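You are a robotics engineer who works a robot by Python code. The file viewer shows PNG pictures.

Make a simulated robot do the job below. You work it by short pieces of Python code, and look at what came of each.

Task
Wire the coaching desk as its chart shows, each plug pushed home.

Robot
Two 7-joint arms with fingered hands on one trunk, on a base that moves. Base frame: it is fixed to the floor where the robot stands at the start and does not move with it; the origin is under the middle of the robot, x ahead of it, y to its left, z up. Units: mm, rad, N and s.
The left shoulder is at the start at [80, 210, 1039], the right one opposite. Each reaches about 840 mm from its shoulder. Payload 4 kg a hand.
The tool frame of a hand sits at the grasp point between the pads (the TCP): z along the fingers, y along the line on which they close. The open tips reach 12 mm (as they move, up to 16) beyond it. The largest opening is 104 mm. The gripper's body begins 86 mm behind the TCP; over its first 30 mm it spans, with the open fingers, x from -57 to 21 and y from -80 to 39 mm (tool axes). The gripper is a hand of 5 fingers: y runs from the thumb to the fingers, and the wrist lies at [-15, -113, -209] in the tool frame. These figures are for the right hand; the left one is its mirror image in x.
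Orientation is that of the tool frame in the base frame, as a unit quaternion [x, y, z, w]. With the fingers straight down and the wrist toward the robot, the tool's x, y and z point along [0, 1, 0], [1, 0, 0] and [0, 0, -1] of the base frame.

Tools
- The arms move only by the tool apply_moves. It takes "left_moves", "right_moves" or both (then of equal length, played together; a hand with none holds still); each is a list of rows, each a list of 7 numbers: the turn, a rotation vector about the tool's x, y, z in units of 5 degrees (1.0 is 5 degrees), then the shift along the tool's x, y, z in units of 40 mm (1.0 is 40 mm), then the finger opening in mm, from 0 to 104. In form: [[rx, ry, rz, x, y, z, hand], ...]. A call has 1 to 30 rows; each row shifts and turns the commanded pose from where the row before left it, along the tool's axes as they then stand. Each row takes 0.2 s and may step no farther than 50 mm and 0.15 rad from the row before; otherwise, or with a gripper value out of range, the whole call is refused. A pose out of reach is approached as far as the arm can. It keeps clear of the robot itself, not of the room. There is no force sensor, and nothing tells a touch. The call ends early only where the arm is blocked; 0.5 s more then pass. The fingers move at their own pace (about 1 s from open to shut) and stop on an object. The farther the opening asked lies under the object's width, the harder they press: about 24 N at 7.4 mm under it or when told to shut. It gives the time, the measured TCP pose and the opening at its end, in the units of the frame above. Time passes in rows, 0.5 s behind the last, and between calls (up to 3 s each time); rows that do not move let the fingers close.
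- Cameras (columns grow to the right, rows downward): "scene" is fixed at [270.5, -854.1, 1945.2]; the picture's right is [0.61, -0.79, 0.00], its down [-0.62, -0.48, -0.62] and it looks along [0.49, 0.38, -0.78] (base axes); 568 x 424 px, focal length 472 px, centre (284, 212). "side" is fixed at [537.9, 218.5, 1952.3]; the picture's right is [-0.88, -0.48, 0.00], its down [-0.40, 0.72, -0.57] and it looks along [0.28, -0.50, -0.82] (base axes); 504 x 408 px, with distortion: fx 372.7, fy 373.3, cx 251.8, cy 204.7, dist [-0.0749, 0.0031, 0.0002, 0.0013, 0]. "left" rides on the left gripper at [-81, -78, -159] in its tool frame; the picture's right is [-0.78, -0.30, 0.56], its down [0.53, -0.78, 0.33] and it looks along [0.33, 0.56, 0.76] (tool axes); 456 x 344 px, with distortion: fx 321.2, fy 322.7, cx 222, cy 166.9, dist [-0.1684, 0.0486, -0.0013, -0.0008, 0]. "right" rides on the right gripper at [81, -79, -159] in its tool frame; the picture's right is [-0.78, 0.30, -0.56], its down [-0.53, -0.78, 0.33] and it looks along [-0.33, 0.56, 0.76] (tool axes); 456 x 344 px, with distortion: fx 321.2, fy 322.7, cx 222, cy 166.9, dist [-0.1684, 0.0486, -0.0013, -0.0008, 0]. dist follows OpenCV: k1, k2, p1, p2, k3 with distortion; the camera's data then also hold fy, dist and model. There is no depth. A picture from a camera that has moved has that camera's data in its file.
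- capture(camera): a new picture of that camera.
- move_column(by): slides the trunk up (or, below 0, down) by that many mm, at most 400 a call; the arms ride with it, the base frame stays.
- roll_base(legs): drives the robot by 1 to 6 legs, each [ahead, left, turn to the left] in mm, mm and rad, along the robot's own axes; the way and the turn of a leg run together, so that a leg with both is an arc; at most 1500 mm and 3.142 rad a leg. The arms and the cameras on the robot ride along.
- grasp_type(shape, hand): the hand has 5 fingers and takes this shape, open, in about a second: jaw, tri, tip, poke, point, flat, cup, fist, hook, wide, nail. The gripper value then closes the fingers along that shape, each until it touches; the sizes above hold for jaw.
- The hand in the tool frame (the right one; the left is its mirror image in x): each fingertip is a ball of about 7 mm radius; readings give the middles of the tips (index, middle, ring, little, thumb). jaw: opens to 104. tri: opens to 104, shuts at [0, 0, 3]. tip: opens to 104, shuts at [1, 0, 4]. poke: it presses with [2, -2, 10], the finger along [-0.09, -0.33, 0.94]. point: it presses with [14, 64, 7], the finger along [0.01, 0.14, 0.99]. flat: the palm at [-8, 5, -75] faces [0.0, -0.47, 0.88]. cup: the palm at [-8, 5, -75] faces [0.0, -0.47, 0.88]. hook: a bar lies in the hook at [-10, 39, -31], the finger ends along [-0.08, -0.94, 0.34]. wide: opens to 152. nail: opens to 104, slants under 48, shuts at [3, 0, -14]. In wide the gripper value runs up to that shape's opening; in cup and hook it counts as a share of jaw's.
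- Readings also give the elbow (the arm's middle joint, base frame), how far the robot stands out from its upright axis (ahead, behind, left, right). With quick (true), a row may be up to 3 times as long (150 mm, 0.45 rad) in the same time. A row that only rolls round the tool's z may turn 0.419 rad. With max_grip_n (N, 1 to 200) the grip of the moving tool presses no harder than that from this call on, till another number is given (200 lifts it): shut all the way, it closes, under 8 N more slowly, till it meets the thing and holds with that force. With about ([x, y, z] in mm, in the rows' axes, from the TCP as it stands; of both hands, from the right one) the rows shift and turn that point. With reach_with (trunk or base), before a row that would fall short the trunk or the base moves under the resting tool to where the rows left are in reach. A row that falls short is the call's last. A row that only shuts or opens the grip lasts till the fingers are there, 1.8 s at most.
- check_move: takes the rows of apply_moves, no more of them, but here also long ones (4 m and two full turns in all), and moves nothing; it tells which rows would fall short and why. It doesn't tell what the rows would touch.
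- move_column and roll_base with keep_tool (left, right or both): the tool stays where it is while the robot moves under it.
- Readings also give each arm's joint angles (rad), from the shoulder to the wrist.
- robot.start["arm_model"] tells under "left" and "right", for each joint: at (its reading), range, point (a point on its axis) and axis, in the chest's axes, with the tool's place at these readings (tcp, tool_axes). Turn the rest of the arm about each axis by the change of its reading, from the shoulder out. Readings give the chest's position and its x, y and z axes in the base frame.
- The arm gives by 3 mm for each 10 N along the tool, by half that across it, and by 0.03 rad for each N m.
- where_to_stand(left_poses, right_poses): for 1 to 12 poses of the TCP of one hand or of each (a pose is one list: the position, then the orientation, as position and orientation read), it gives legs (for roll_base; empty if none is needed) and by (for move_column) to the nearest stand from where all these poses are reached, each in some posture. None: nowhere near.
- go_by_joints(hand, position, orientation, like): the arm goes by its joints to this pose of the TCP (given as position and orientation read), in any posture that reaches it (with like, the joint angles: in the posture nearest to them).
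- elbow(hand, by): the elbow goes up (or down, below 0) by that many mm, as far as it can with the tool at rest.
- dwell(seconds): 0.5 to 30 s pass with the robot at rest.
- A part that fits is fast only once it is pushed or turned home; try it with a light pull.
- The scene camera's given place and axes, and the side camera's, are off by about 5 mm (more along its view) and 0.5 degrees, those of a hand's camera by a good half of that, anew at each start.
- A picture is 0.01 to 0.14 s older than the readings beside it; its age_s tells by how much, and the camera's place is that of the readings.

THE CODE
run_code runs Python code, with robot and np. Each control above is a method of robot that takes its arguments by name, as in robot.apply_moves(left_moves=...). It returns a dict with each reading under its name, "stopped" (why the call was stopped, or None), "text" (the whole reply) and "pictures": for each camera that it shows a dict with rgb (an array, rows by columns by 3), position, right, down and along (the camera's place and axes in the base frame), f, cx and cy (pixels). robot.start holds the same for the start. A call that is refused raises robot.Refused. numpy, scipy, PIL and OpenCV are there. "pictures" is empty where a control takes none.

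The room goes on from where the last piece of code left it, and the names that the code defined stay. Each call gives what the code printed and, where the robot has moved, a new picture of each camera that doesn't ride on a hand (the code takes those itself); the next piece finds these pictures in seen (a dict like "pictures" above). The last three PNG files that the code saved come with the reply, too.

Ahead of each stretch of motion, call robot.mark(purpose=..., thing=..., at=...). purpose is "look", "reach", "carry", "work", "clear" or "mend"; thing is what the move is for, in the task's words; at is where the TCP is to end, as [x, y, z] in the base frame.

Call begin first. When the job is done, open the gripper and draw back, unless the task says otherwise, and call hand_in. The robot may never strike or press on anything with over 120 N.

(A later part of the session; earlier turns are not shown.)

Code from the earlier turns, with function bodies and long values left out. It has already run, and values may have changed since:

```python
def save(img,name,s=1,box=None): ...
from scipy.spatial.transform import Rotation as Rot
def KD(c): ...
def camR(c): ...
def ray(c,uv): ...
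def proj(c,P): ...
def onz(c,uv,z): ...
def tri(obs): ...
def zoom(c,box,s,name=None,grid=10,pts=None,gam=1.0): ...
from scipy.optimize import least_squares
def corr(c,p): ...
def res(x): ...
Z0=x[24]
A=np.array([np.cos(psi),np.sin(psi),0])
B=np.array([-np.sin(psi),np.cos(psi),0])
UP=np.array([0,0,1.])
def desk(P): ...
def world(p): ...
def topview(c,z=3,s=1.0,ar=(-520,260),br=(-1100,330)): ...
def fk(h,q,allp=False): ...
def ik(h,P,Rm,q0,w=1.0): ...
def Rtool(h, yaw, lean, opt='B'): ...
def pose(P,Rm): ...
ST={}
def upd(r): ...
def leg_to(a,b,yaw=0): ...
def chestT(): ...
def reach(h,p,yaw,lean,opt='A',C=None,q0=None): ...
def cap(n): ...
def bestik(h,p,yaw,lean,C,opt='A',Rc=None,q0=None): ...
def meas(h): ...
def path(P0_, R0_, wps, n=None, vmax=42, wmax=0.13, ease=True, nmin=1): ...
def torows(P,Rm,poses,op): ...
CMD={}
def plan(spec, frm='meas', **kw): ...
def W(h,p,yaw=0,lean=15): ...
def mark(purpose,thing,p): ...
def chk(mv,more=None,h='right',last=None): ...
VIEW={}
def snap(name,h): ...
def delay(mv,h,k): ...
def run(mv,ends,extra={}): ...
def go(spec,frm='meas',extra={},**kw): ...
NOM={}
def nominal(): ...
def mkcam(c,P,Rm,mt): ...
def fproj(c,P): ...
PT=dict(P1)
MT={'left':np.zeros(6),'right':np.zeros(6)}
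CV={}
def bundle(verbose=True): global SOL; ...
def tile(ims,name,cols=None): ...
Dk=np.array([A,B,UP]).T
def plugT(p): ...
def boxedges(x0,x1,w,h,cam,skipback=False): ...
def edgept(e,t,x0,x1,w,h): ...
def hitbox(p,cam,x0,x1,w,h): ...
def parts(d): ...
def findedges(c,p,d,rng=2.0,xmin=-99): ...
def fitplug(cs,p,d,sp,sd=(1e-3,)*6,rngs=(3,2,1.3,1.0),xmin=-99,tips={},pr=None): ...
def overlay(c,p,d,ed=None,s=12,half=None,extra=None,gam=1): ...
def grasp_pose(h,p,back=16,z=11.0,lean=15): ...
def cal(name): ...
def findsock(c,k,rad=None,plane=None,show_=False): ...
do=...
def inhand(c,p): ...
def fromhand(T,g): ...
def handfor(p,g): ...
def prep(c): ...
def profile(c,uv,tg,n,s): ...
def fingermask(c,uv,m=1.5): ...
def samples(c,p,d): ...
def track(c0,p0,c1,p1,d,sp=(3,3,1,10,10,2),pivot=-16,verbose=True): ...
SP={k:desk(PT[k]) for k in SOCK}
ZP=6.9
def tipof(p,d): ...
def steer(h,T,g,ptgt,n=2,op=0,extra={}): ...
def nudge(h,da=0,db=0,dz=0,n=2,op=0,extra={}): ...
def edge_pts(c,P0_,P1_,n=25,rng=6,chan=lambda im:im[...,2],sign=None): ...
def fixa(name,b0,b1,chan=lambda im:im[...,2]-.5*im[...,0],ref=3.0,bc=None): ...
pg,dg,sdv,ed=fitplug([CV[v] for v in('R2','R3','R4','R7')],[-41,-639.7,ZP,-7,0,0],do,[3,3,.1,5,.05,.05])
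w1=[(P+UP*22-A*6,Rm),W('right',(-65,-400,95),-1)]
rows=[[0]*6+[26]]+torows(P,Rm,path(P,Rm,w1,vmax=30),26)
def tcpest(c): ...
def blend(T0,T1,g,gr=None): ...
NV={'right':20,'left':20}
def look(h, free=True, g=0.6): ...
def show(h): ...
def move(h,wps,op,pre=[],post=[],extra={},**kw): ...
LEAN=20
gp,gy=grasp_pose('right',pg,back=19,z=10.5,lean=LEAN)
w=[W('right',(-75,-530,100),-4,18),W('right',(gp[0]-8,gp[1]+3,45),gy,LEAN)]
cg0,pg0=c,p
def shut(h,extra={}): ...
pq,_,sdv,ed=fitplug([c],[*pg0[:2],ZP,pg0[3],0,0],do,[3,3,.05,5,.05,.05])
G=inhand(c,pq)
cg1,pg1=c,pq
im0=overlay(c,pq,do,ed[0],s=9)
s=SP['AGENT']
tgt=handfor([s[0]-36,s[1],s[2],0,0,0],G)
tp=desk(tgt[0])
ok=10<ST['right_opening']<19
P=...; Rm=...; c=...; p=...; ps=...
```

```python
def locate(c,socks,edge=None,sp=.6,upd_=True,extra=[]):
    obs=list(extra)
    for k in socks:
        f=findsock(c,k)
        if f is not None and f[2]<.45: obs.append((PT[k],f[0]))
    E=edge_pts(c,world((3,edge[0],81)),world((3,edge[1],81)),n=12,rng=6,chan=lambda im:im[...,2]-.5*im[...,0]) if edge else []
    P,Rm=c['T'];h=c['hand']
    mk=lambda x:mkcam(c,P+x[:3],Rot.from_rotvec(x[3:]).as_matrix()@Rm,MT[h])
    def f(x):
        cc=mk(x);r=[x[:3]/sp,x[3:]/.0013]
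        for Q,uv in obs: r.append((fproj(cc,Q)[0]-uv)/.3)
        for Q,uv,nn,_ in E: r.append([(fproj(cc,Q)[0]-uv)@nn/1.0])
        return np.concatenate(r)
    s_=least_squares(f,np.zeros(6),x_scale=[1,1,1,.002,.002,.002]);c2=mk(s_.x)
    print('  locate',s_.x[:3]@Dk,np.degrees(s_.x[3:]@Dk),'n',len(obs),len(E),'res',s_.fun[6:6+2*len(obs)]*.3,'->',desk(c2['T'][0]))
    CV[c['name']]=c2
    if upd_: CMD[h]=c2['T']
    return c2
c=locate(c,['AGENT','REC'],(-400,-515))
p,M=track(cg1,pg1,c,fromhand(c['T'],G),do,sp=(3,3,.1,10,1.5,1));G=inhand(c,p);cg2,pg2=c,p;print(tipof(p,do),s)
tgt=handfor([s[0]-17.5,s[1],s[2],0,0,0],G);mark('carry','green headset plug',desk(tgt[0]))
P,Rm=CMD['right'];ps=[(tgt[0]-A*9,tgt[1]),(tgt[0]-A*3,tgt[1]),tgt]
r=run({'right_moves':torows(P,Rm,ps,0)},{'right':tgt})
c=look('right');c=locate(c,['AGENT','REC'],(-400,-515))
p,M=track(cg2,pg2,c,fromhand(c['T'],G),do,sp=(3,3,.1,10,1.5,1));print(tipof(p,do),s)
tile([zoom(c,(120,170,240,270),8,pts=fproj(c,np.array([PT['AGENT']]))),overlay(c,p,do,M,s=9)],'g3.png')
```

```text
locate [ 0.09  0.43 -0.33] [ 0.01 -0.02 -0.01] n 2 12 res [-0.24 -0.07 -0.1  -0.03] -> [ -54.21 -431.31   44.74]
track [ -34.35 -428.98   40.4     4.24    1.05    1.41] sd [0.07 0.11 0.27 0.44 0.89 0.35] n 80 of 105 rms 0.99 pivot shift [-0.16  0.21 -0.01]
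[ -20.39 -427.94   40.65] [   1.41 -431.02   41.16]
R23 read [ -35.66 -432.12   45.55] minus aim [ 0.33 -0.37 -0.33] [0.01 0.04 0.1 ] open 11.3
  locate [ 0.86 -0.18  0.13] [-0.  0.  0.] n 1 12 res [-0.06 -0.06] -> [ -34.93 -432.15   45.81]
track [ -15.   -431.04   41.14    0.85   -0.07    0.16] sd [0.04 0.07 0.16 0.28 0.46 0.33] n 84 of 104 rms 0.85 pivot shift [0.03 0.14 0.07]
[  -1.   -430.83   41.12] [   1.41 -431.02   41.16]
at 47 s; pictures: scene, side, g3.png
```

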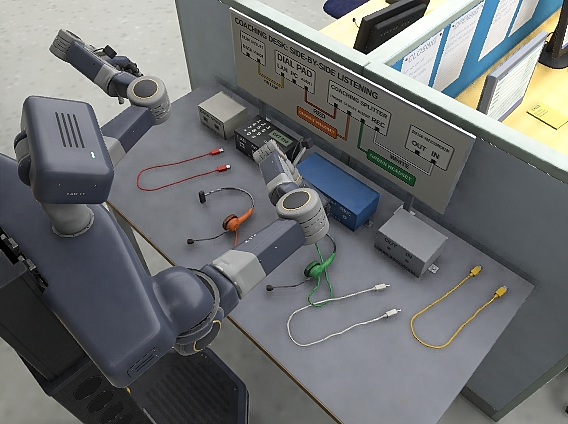

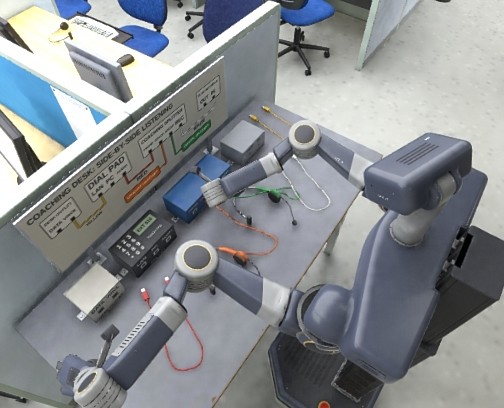

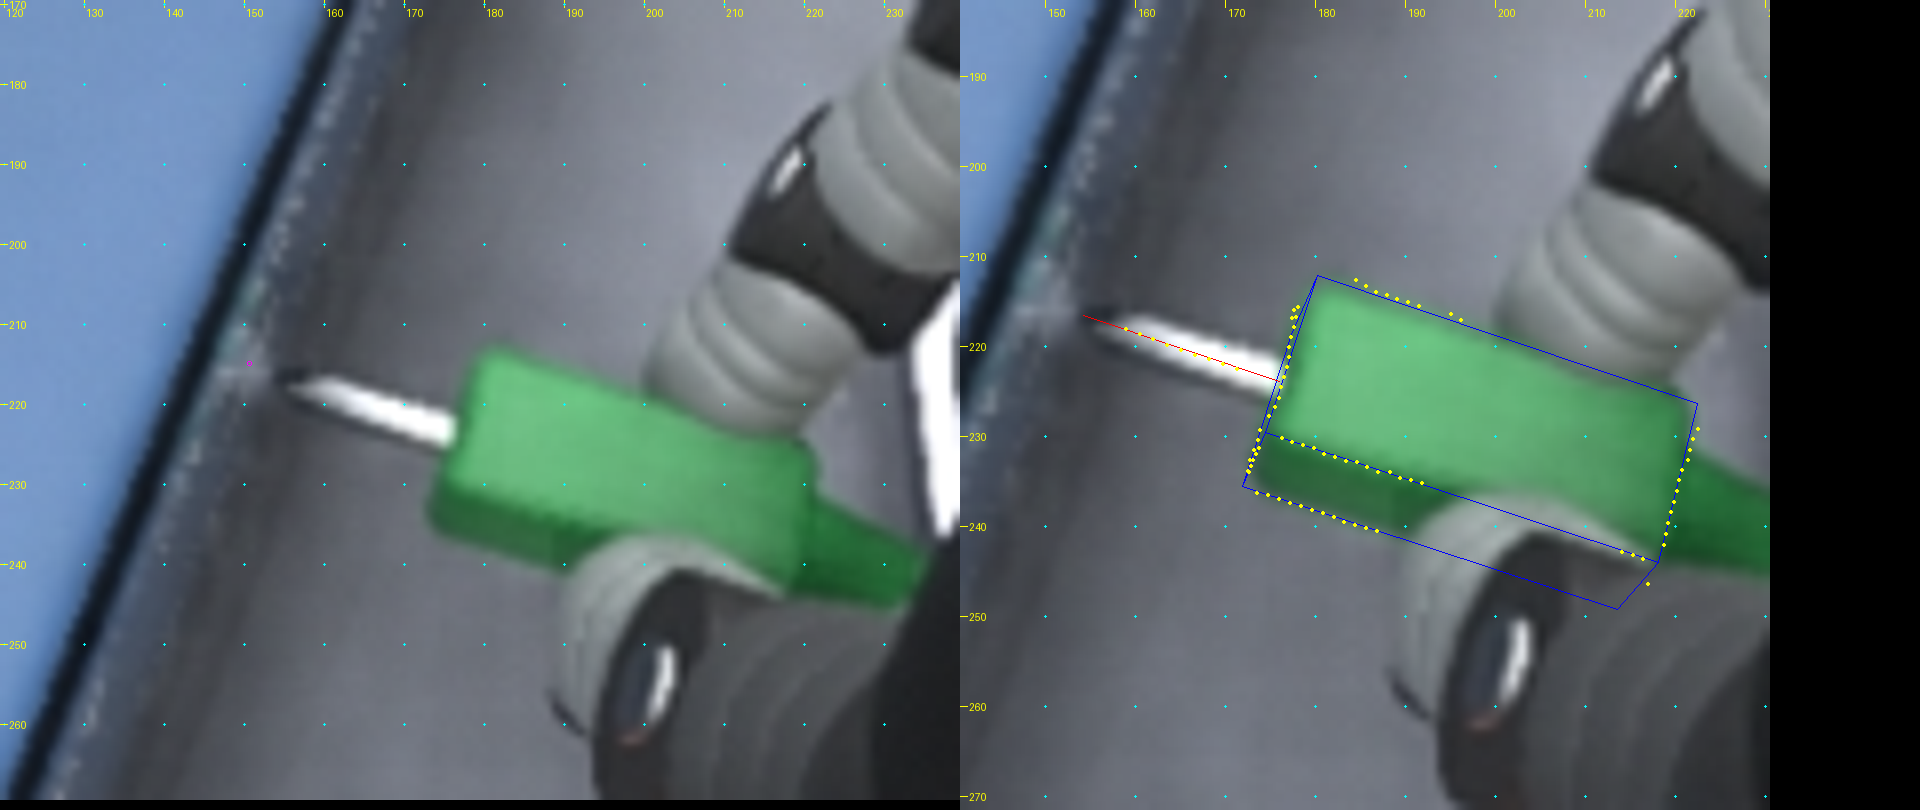

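```python
def push(h,steps,op=0,db=0,dz=0):
    P,Rm=CMD[h];cs=np.cumsum(steps);k=min(2,len(cs))
    ps=[(P+A*x+(B*db+UP*dz)*min(1,(i+1)/k),Rm) for i,x in enumerate(cs)]
    return run({h+'_moves':torows(P,Rm,ps,op)},{h:ps[-1]})
G=inhand(c,p);cg3,pg3=c,p
mark('work','green headset plug into AGENT',desk(CMD['right'][0])+[17,0,0])
r=push('right',[2.5,2.5,3],db=-.2)
c=look('right',False);c=locate(c,['REC'],(-400,-515),sp=1,upd_=False)
p,M=track(cg3,pg3,c,fromhand(c['T'],G),do,sp=(3,3,.1,10,1.5,1));print(tipof(p,do),s);ims=[overlay(c,p,do,M,s=9)]
if tipof(p,do)[0]>4.5:
    cg4,pg4=c,p;G=inhand(c,p)
    r=push('right',[4,4,4,3,2])
    c=look('right',False);c=locate(c,[],(-400,-515),sp=1,upd_=False)
    p,M=track(cg4,pg4,c,[-1,s[1],s[2],0,0,0],do,sp=(3,3,.1,10,.5,1));print(tipof(p,do),s,inhand(c,p)[0]);ims+=[overlay(c,p,do,M,s=9)]
tile(ims,'g4.png')
```

```text
R24 read [ -29.34 -433.67   46.45] minus aim [-2.42 -1.31  0.64] [-0.01 -0.01  0.06] open 11.2
  locate [ 0.26 -3.62  2.53] [-0.02 -0.01 -0.01] n 1 12 res [ 0.06 -0.28] -> [ -29.08 -437.29   48.98]
track [  -9.94 -435.53   43.96    2.46   -1.27    0.24] sd [0.03 0.07 0.14 0.25 0.39 0.35] n 94 of 102 rms 0.81 pivot shift [-0.77  0.2  -0.01]
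[   4.05 -434.93   43.65] [   1.41 -431.02   41.16]
at 48 s; pictures: scene, side, g4.png
```

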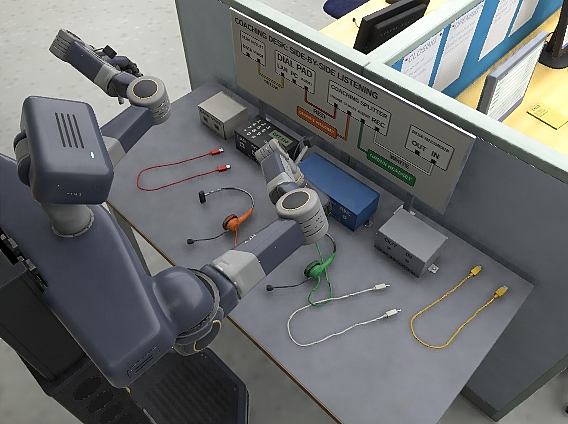

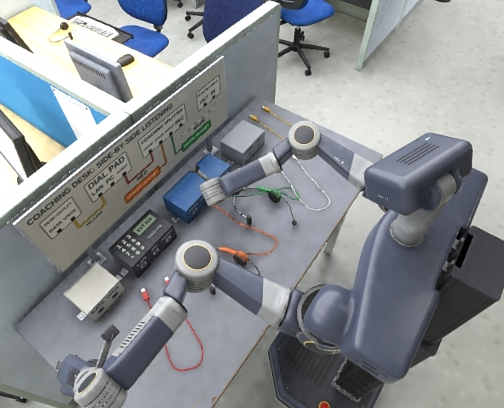

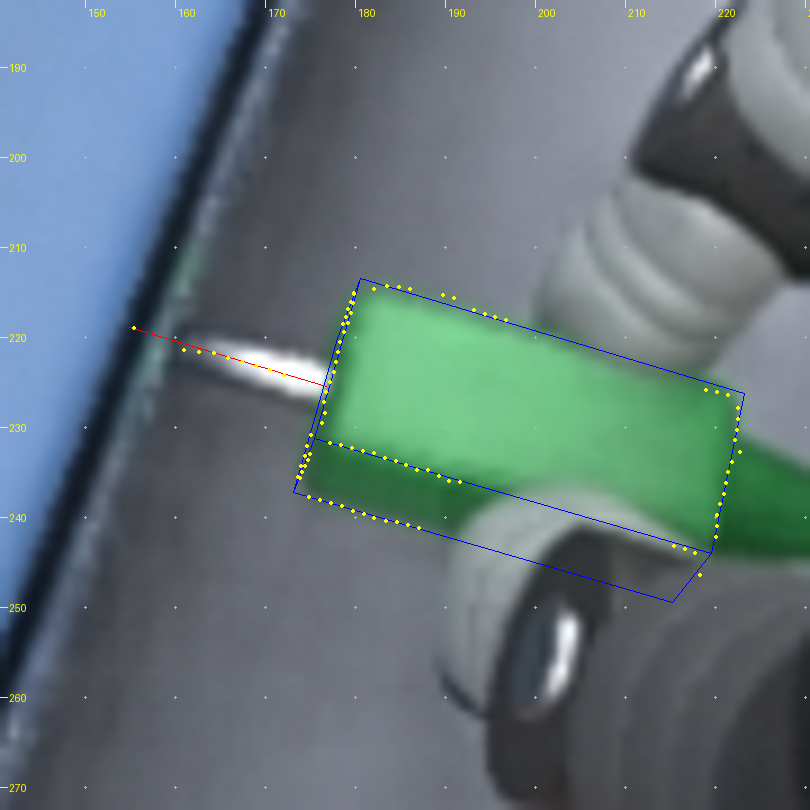

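```python
cg4,pg4=c,p;G=inhand(c,p)
r=push('right',[3,3],db=.3,dz=-.3)
c=look('right',False);c=locate(c,[],(-400,-515),sp=1,upd_=False)
p,M=track(cg4,pg4,c,fromhand(c['T'],G),do,sp=(3,3,.1,10,1.5,1));print(tipof(p,do),s);ims=[overlay(c,p,do,M,s=9)]
if tipof(p,do)[0]>6.5:
    cg5,pg5=c,p;G=inhand(c,p)
    r=push('right',[4,3,3,2])
    c=look('right',False);c=locate(c,[],(-400,-515),sp=1,upd_=False)
    p,M=track(cg5,pg5,c,[-1,s[1],s[2],0,0,0],do,sp=(3,3,.1,10,.5,1));print(tipof(p,do),s,inhand(c,p)[0]);ims+=[overlay(c,p,do,M,s=9)]
tile(ims,'g5.png')
```

```text
R25 read [ -26.35 -432.75   46.53] minus aim [-5.42 -0.7   1.01] [-0.1   0.25  0.03] open 10.3
  locate [ 0.3 -0.   0. ] [ 0.    0.   -0.01] n 0 12 res [] -> [ -26.06 -432.75   46.53]
track [  -8.2  -431.28   41.15    5.47   -2.72    0.93] sd [0.04 0.07 0.16 0.24 0.44 0.34] n 93 of 103 rms 0.79 pivot shift [-1.19 -1.12  0.06]
[   5.73 -429.95   40.48] [   1.41 -431.02   41.16]
at 49 s; pictures: scene, side, g5.png
```

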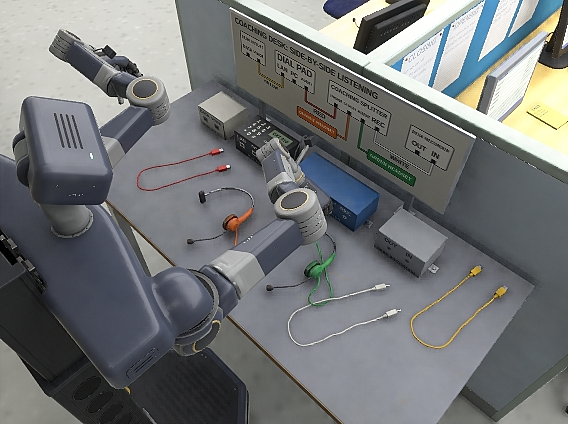

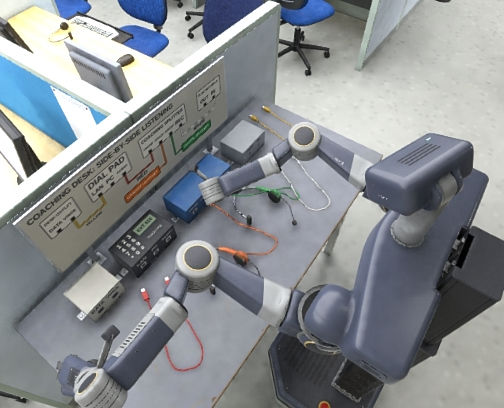

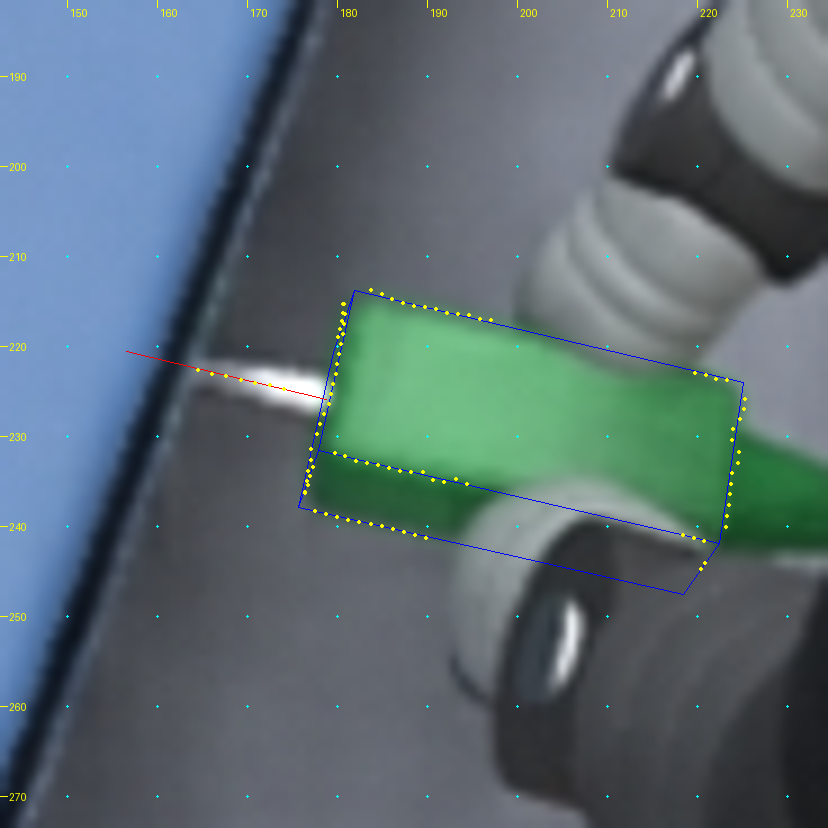

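```python
def square(h,c,p,d,adv=(0,2,2),ky=.9,kp=.6,piv=None):
    # turn the aim about the nose tip so that the plug lies along the socket's axis
    tp=world(tipof(p,d)) if piv is None else world(piv)
    dR=Rot.from_rotvec(np.radians(-p[3]*ky*UP+p[4]*kp*B)).as_matrix();P,Rm=CMD[h]
    P2=tp+dR@(P-tp);R2=dR@Rm;cs=np.cumsum(adv)
    mid=blend((P,Rm),(P2,R2),.6)
    ps=[(mid[0]+A*cs[0],mid[1])]+[(P2+A*x,R2) for x in cs[1:]]
    print('  shift',(P2-P)@Dk)
    return run({h+'_moves':torows(P,Rm,ps,0)},{h:ps[-1]})
cg5,pg5=c,p;G=inhand(c,p)
r=square('right',c,p,do,adv=(0,1,2),piv=tipof(p,do)+[5,0,0])
c=look('right',False);c=locate(c,[],(-400,-515),sp=1,upd_=False)
p,M=track(cg5,pg5,c,fromhand(c['T'],G),do,sp=(3,3,.1,10,1.5,1));print(tipof(p,do),s,inhand(c,p)[0])
overlay(c,p,do,M,s=9).save('g6.png')
```

```text
shift [-0.19  2.73 -0.9 ]
R26 read [ -22.6  -429.15   45.67] minus aim [-4.48  0.18  1.06] [ 0.01  0.21 -0.17] open 10.1
  locate [-0.05 -0.    0.  ] [-0.   -0.   -0.01] n 0 12 res [] -> [ -22.64 -429.15   45.67]
track [  -4.63 -429.87   40.85   -1.67   -0.75    1.53] sd [0.03 0.07 0.14 0.25 0.39 0.35] n 84 of 101 rms 0.67 pivot shift [-0.05 -0.03 -0.04]
[   9.37 -430.27   40.67] [   1.41 -431.02   41.16] [15.08 -2.06 10.79]
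at 50 s; pictures: scene, side, g6.png
```

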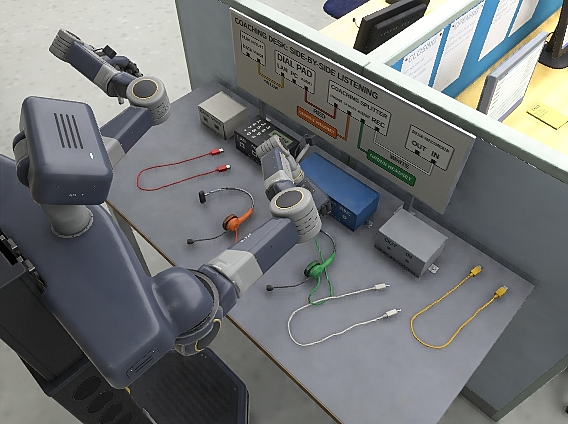

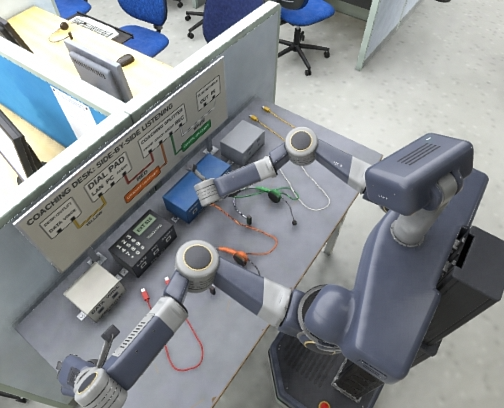

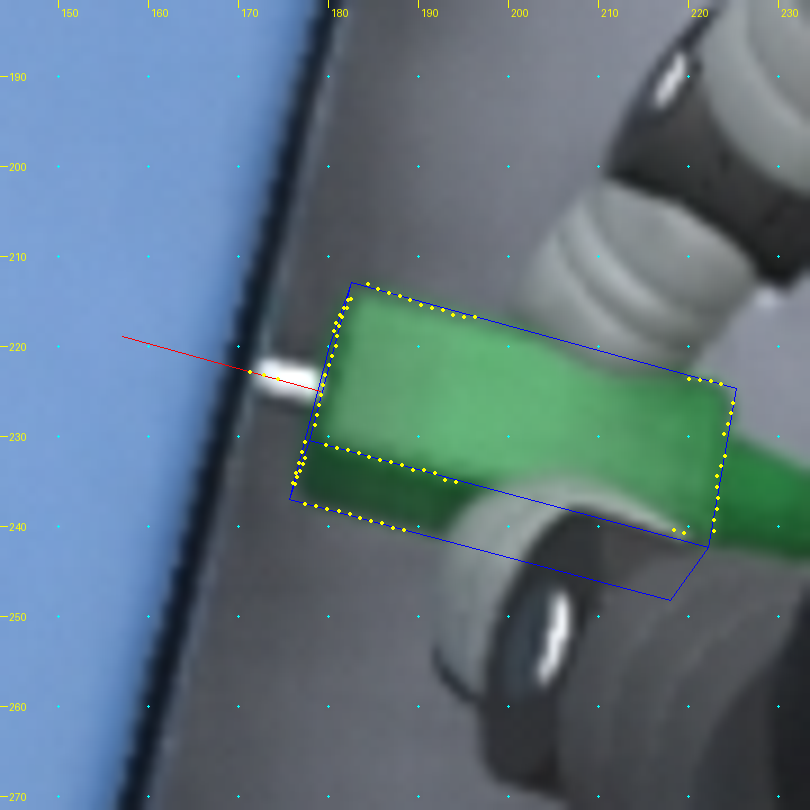

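```python
cg6,pg6=c,p;G=inhand(c,p)
r=push('right',[3,3,2,2],db=-.5)
c=look('right',False);c=locate(c,[],(-400,-515),sp=1,upd_=False)
p,M=track(cg6,pg6,c,[0,s[1],s[2],0,0,0],do,sp=(3,3,.1,10,.5,1));print(tipof(p,do),s,inhand(c,p)[0])
overlay(c,p,do,M,s=9).save('g7.png')
```

```text
R27 read [ -16.03 -430.28   46.26] minus aim [-7.91 -0.46  1.65] [ 0.07  0.52 -0.15] open 9.4
  locate [ 0.27 -0.   -0.02] [-0.    0.   -0.01] n 0 12 res [] -> [ -15.76 -430.28   46.24]
track [   0.14 -431.22   41.08   -0.08    0.01    1.82] sd [0.06 0.08 0.16 0.32 0.42 0.4 ] n 64 of 103 rms 1.23 pivot shift [ 0.14 -0.18 -0.08]
[  14.15 -431.24   41.08] [   1.41 -431.02   41.16] [13.09 -1.53 10.33]
at 51 s; pictures: scene, side, g7.png
```

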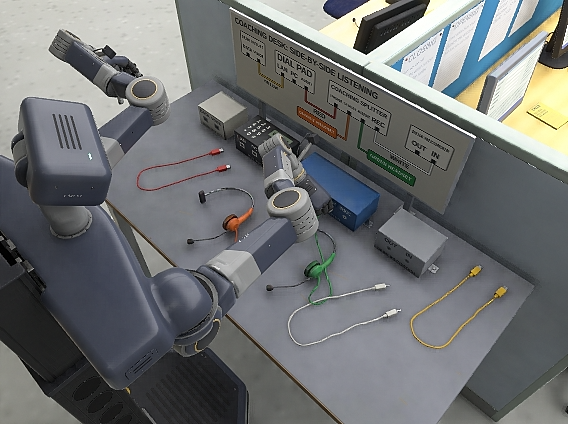

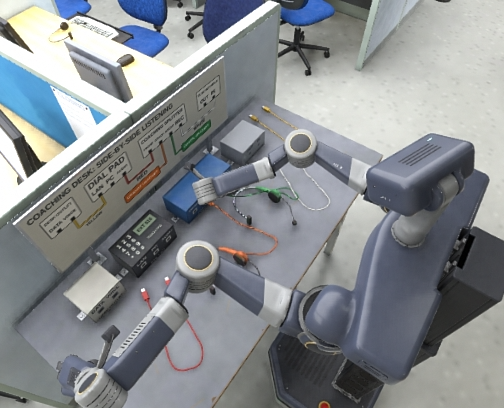

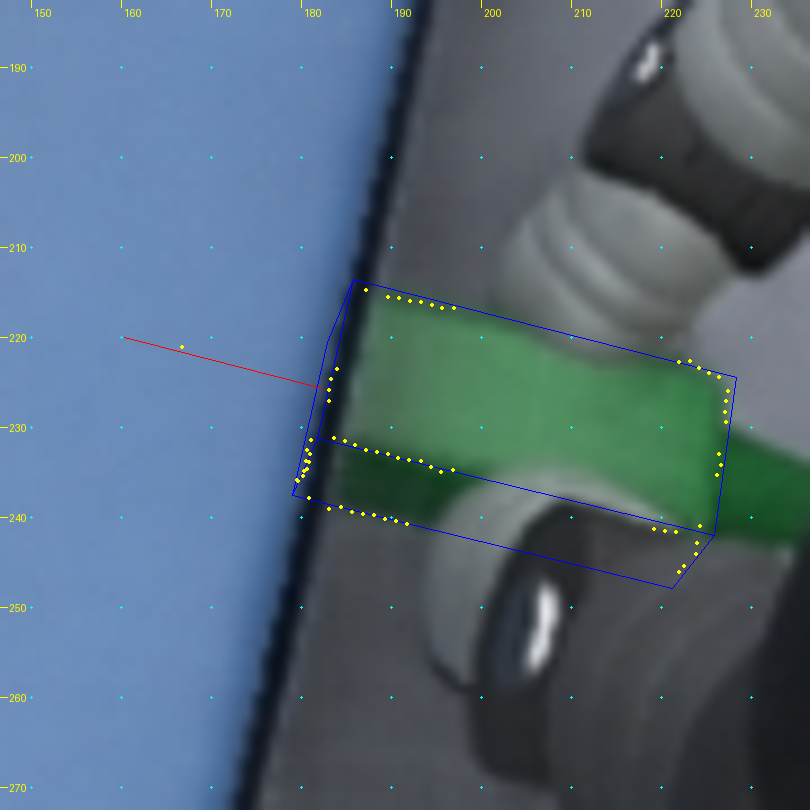

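```python
_samples=samples
XMAX=[99]
def samples(c,p,d): return [q for q in _samples(c,p,d) if q[0][0]<XMAX[0]]
def seat(c0,p0,c,s,d):
    XMAX[0]=-7
    try: p,M=track(c0,p0,c,[0,s[1],s[2],0,0,0],d,sp=(3,3,.1,10,.2,.5))
    finally: XMAX[0]=99
    return p,M
p,M=seat(cg6,pg6,c,s,do)
mark('work','green headset plug, seat and light pull',desk(meas('right')[0])+[-3,0,0])
r=push('right',[2,0,-4,-5,-4])
c=look('right',False);c=locate(c,[],(-400,-515),sp=1,upd_=False)
p,M=seat(cg6,pg6,c,s,do);print(inhand(c,p)[0])
overlay(c,p,do,M,s=9).save('g8.png')
```

```text
track [   0.77 -431.54   41.15   -0.97   -0.02    0.18] sd [0.06 0.13 0.11 0.34 0.2  0.44] n 31 of 38 rms 0.84 pivot shift [ 0.77 -0.24  0.  ]
R28 read [ -17.87 -429.6    45.07] minus aim [1.25 0.23 0.46] [ 0.09 -0.11 -0.02] open 9.3
  locate [ 1.05 -0.   -0.05] [-0.    0.   -0.01] n 0 12 res [] -> [ -16.82 -429.6    45.02]
track [   0.75 -430.52   41.15   -1.3    -0.02    0.43] sd [0.06 0.12 0.11 0.32 0.2  0.42] n 29 of 38 rms 0.85 pivot shift [0.75 0.86 0.  ]
[14.98 -1.73  9.85]
at 52 s; pictures: scene, side, g8.png
```

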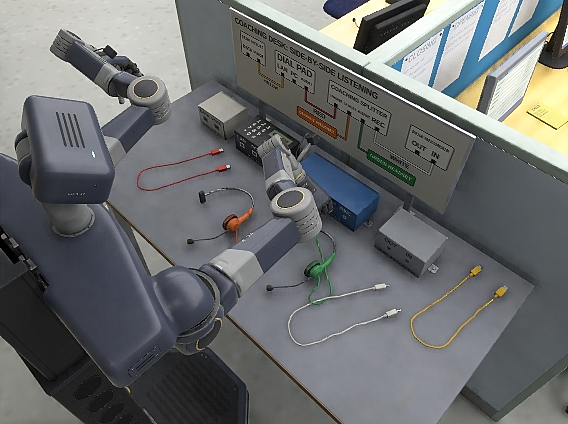

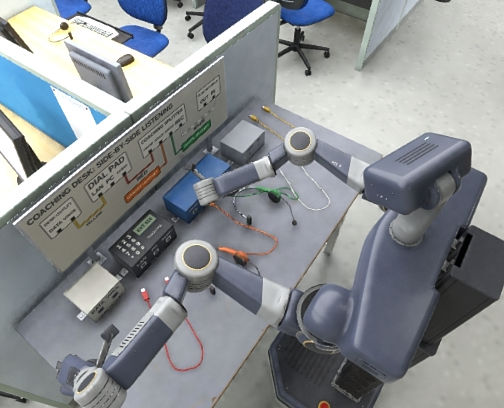

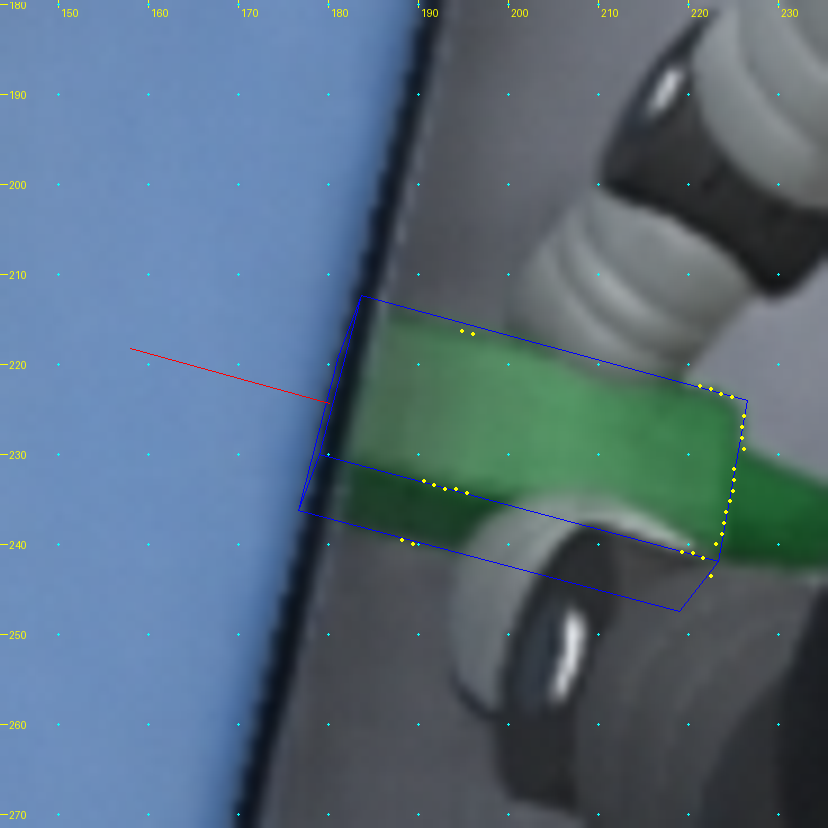

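```python
c22=CV['R22']
t1=desk(onz(c22,(287,44.3),Z0+ZP));r1=desk(onz(c22,(312,66),Z0+ZP));yw=np.degrees(np.arctan2(*(t1-r1)[[1,0]]));print(t1,r1,yw)
pw1,_,sdv,ed=fitplug([c22],[t1[0]-14*np.cos(np.radians(yw)),t1[1]-14*np.sin(np.radians(yw)),ZP,yw,0,0],do,[3,3,.05,5,.05,.05]);print(pw1)
gp,gy=grasp_pose('right',pw1,back=19,z=10.5,lean=LEAN);print(gp,gy)
P,Rm=CMD['right']
w=[(P+UP*24-A*5,Rm),W('right',(-60,-480,100),-9,LEAN),W('right',(-105,-620,85),gy+4,LEAN),W('right',(gp[0]-8,gp[1]+3,55),gy,LEAN)]
rows=[[0]*6+[26]]+torows(P,Rm,path(P,Rm,w,vmax=36),26)
chk({'right_moves':rows},[W('right',gp,gy,LEAN),W('right',(-80,-560,100),-10,LEAN),W('right',(-10,-489,45),-5,LEAN)],'right',w[-1])
mark('reach','white lead, first plug',desk(w[-1][0]))
r=run({'right_moves':rows},{'right':w[-1]})
c=look('right');cw0=c
p,_,sdv,ed=fitplug([c],pw1,do,[3,3,.05,5,.05,.05]);print(p)
tile([overlay(c,p,do,ed[0],s=9),zoom(c,(0,0,330,300),3,grid=20)],'w0.png')
```

```text
[ -69.53 -705.47    6.9 ] [-106.12 -686.17    6.9 ] -27.804797110915203
[ -81.7  -698.4     6.9   -24.53    0.     -0.01]
(np.float64(-100.06930010914108), np.float64(-690.0189505631918), 10.5) -24.53025394421569
every row is in reach
R29 read [-107.27 -688.88   56.52] minus aim [ 0.8  -1.86  1.52] [ 0.11 -0.08 -0.05] open 25.0
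[ -81.94 -697.76    6.9   -34.24    0.     -0.01]
at 56 s; pictures: scene, side, w0.png
```

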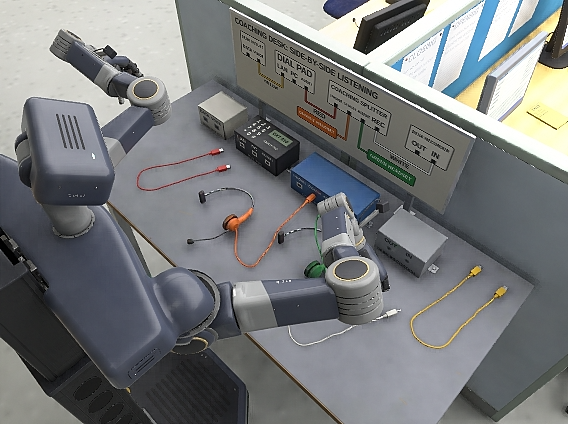

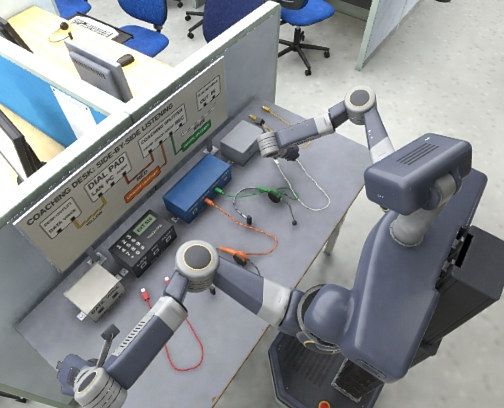

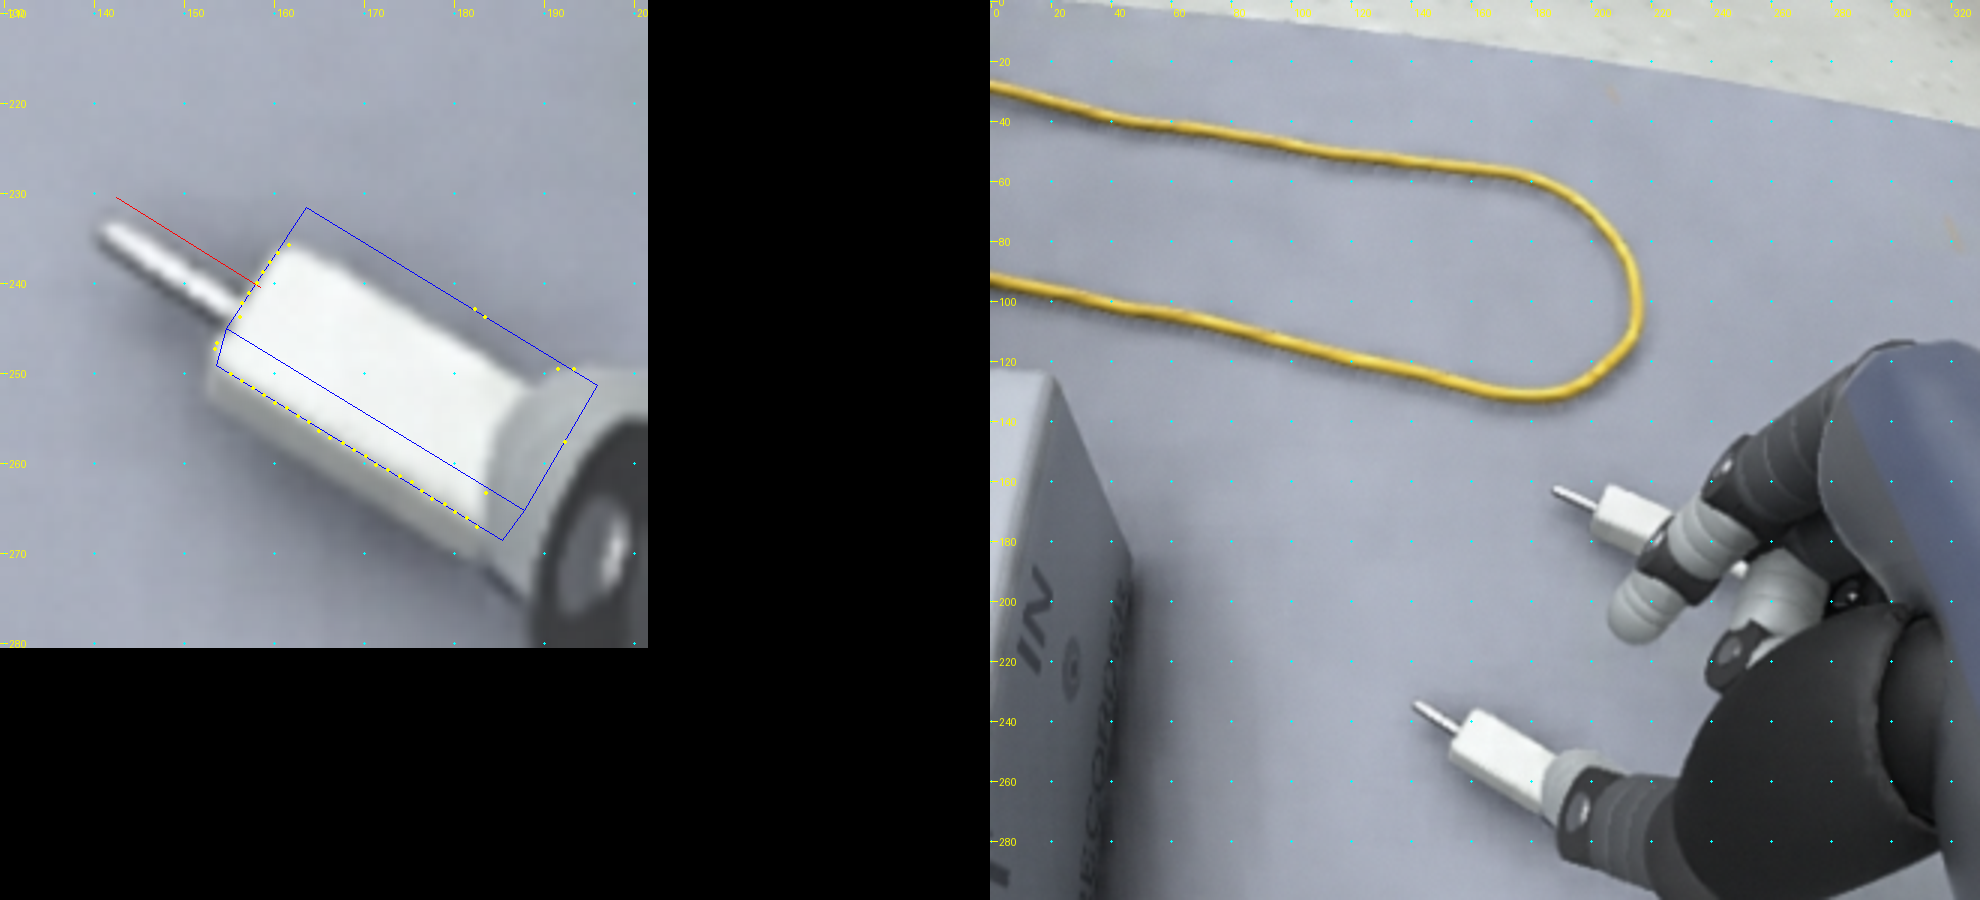

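```python
c=locate(cw0,['IN'])
def initplug(c,tipuv,rearuv,d,z=None):
    z=ZP if z is None else z
    t1=desk(onz(c,tipuv,Z0+z));r1=desk(onz(c,rearuv,Z0+z));yw=np.arctan2(*(t1-r1)[[1,0]])
    return [t1[0]-d[3]*np.cos(yw),t1[1]-d[3]*np.sin(yw),z,np.degrees(yw),0,0]
p0=initplug(c,(140.6,233.7),(155.5,243),do);print(p0)
pw1,_,sdv,ed=fitplug([c],p0,do,[3,3,.05,5,.05,.05],tips={0:(140.6,233.7)},rngs=(1.5,1.2,1),xmin=-21);print(pw1)
im=overlay(c,pw1,do,ed[0],s=9)
def descend(h,gp,gy,op=26,lean=None):
    lean=lean or LEAN;P,Rm=CMD[h]
    ps=path(P,Rm,[W(h,(gp[0]-1,gp[1],26),gy,lean)],n=2,ease=False)+[W(h,(gp[0],gp[1],15),gy,lean),W(h,gp,gy,lean)]
    return run({h+'_moves':torows(P,Rm,ps,op)},{h:ps[-1]})
gp,gy=grasp_pose('right',pw1,back=19,z=10.5,lean=LEAN);print(gp,gy)
if -40<gy<-25:
    mark('reach','white lead, first plug',gp)
    r=descend('right',gp,gy)
    c=look('right',False);p,_,sdv,ed=fitplug([c],pw1,do,[3,3,.05,5,.05,.05],rngs=(2.2,1.5,1));print(p,inhand(c,p)[0]);cg0,pg0=c,p
    tile([im,overlay(c,p,do,ed[0],s=9)],'w1.png')
```

```text
locate [-0.1  -1.84  0.65] [-0.01 -0.02 -0.05] n 1 0 res [ 0.02 -0.29] -> [-107.69 -689.97   56.56]
[np.float64(-80.70289087605512), np.float64(-697.3525424339697), 6.9, np.float64(-34.29996077792777), 0, 0]
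[ -80.57 -697.35    6.9   -34.31   -0.     -0.01]
(np.float64(-97.25710908504472), np.float64(-685.9669412571526), 10.5) -34.30928962976165
R30 read [ -98.98 -681.37   11.73] minus aim [-1.72  4.6   1.23] [-0.12 -0.17  0.03] open 25.6
[ -80.58 -696.13    6.89  -34.15   -0.     -0.02] [20.39  1.84 12.66]
at 58 s; pictures: scene, side, w1.png
```

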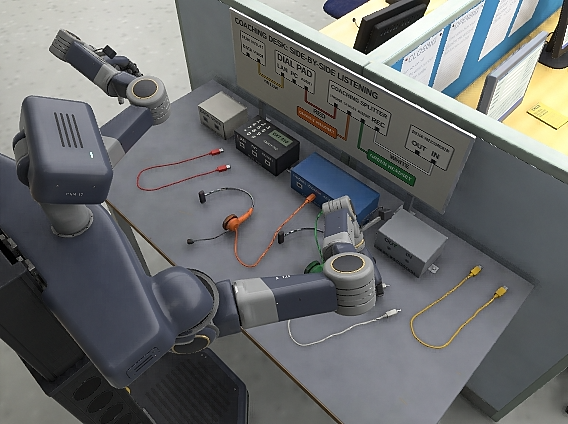

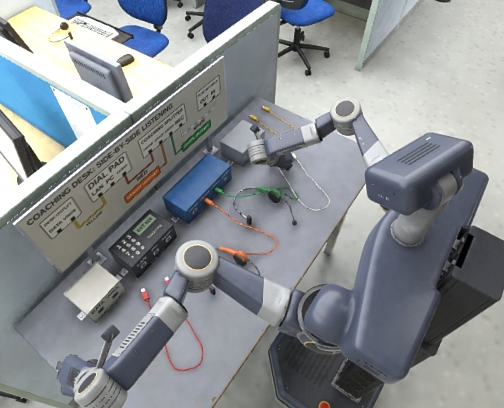

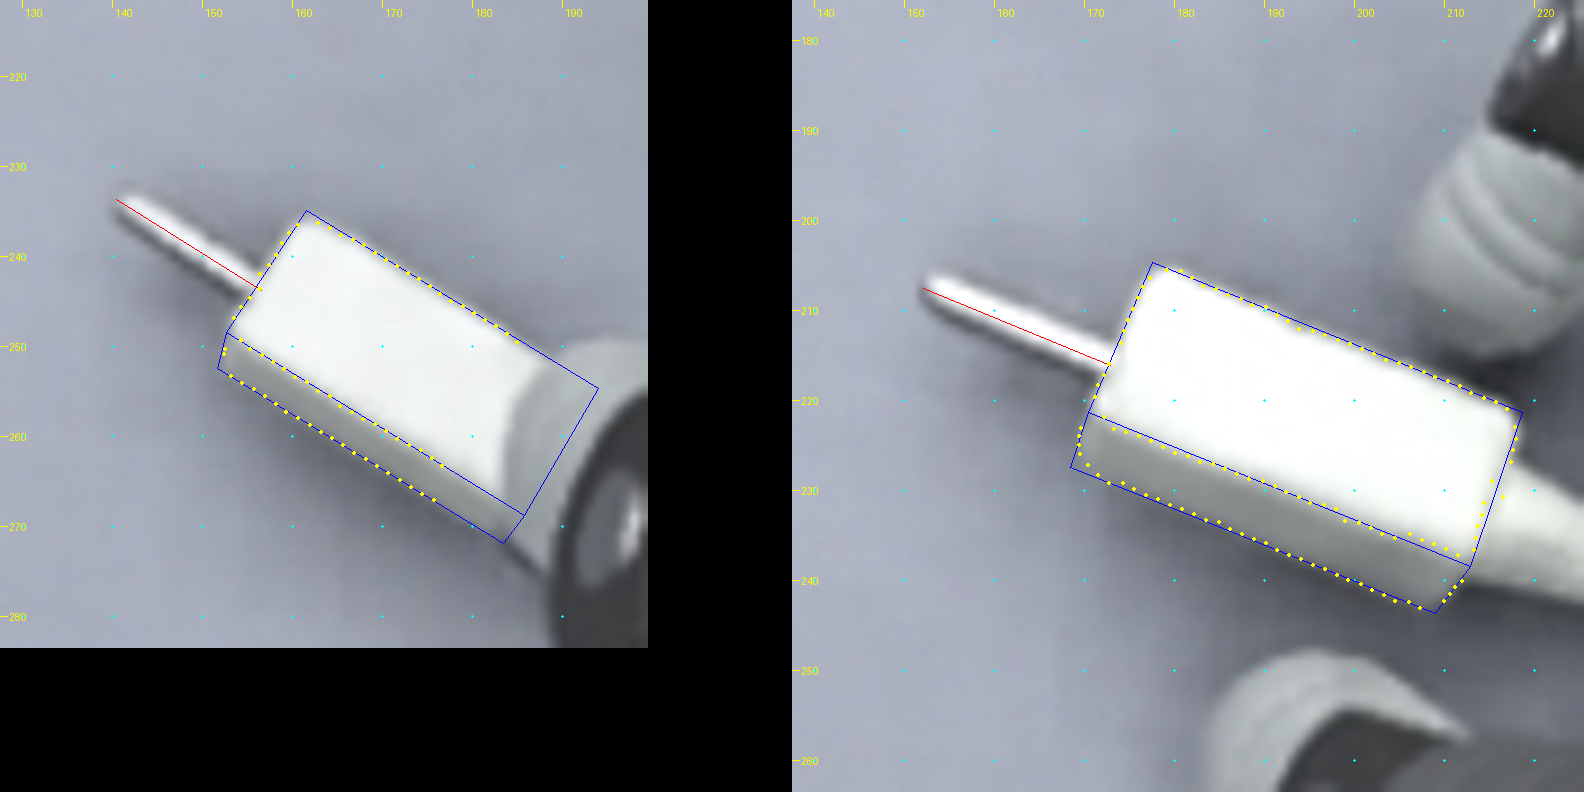

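```python
CMD['right']=(CMD['right'][0]+2.8*B-1.2*A,CMD['right'][1])
P,Rm=CMD['right'];P2=P-2.8*B+1.2*A
r=run({'right_moves':torows(P,Rm,[(P2,Rm),(P2,Rm)],[22,0])},{'right':(P2,Rm)})
c=look('right',False)
pq,_,sdv,ed=fitplug([c],[*pg0[:2],ZP,pg0[3],0,0],do,[3,3,.05,5,.05,.05],rngs=(2.2,1.5,1));G=inhand(c,pq);print(pq,G[0],c['tips'][[0,4]]);cg1,pg1=c,pq
overlay(c,pq,do,ed[0],s=9).save('w2.png')
```

```text
R31 read [ -96.15 -684.58    9.95] minus aim [ 1.1   1.38 -0.55] [-0.01 -0.23  0.12] open 14.9
[ -82.01 -696.83    6.9   -34.62   -0.     -0.  ] [16.38  2.19  9.27] [[  2.5   8.8   1.9]
 [  1.7 -11.6   0.9]]
at 59 s; pictures: scene, side, w2.png
```

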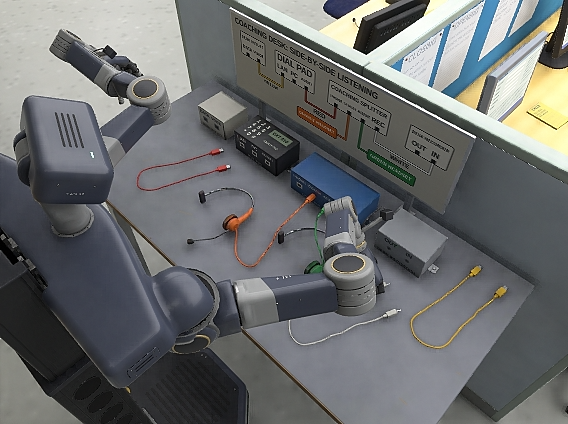

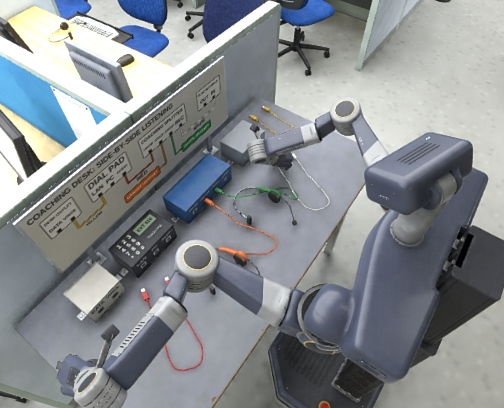

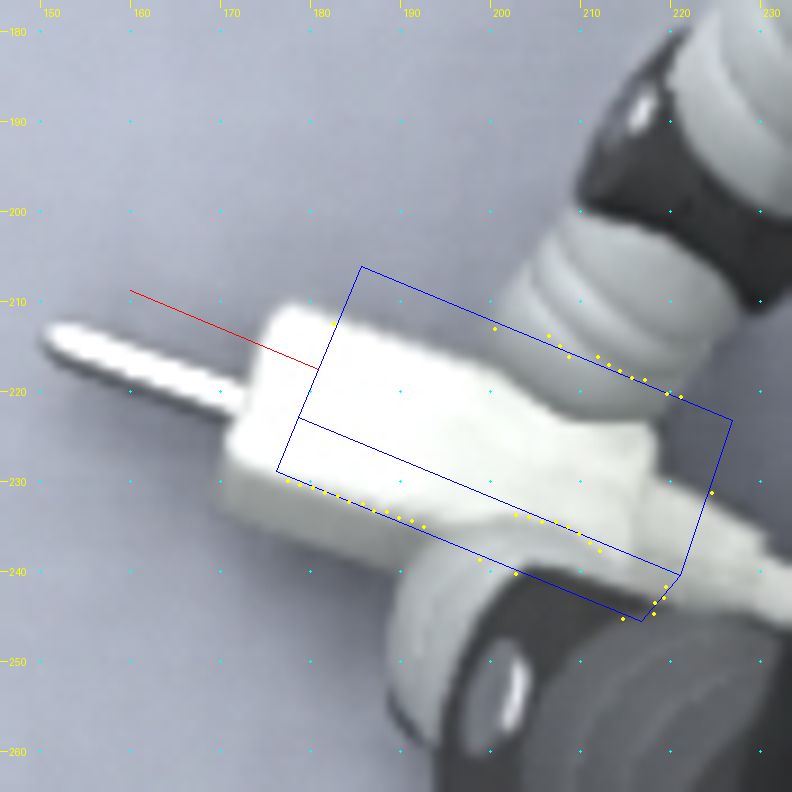

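```python
def setz(c,z):
    P,Rm=c['T'];c2=mkcam(c,P+UP*(z-desk(P)[2]),Rm,MT[c['hand']]);CV[c['name']]=c2;return c2
c=setz(c,11.2)
p0=initplug(c,(150.3,213.6),(172.5,221.3),do)
pq,_,sdv,ed=fitplug([c],p0,do,[3,3,.05,5,.05,.05],rngs=(1.5,1.2,1),tips={0:(150.3,213.6)},xmin=-13);G=inhand(c,pq);print(p0,pq,G[0]);cg1,pg1=c,pq
im0=overlay(c,pq,do,ed[0],s=9)
s=SP['REC'];tgt=handfor([s[0]-36,s[1],s[2],-2,0,0],G);tp=desk(tgt[0]);print(tp)
mark('carry','white lead, first plug',tp)
P,Rm=CMD['right'];ps=[(P+UP*8,Rm),(P+UP*18,Rm)]
ps+=path(*ps[-1],[W('right',(-90,-665,70),-29,LEAN),W('right',(-70,-575,100),-15,LEAN),(tgt[0]+UP*20-B*12-A*3,tgt[1]),(tgt[0]+UP*3-B*1,tgt[1])],vmax=30)+[tgt]
r=run({'right_moves':torows(P,Rm,ps,0)},{'right':tgt})
c=look('right',g=.4);c=locate(c,['REC'],(-440,-515))
p,M=track(cg1,pg1,c,fromhand(c['T'],G),do,sp=(3,3,.1,10,1.5,1));print(tipof(p,do),s)
tile([im0,overlay(c,p,do,M,s=9)],'w3.png');zoom(c,(0,0,330,344),3,'w4.png',grid=20,pts=fproj(c,np.array([PT[k] for k in('COACH','AGENT','REC')])))
```

```text
[np.float64(-76.27997732083016), np.float64(-696.0265765447917), 6.9, np.float64(-30.593356076608124), 0, 0] [ -76.46 -695.84    6.9   -31.01    0.     -0.01] [19.74 -1.75 11.85]
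[ -57.26 -488.81   45.43]
R32 read [ -57.75 -487.93   43.49] minus aim [-0.48  0.88 -1.94] [0.16 0.03 0.16] open 12.6
  locate [-0.01  0.4  -0.28] [-0.   -0.02  0.01] n 1 12 res [-0.29 -0.05] -> [ -57.47 -488.05   44.37]
track [ -35.13 -488.64   38.95   -5.13   -3.65    1.94] sd [0.05 0.07 0.18 0.31 0.59 0.33] n 91 of 92 rms 0.84 pivot shift [-0.26  0.55 -0.11]
[ -21.21 -489.89   38.06] [   1.42 -489.09   41.13]
at 63 s; pictures: scene, side, w3.png, w4.png
```

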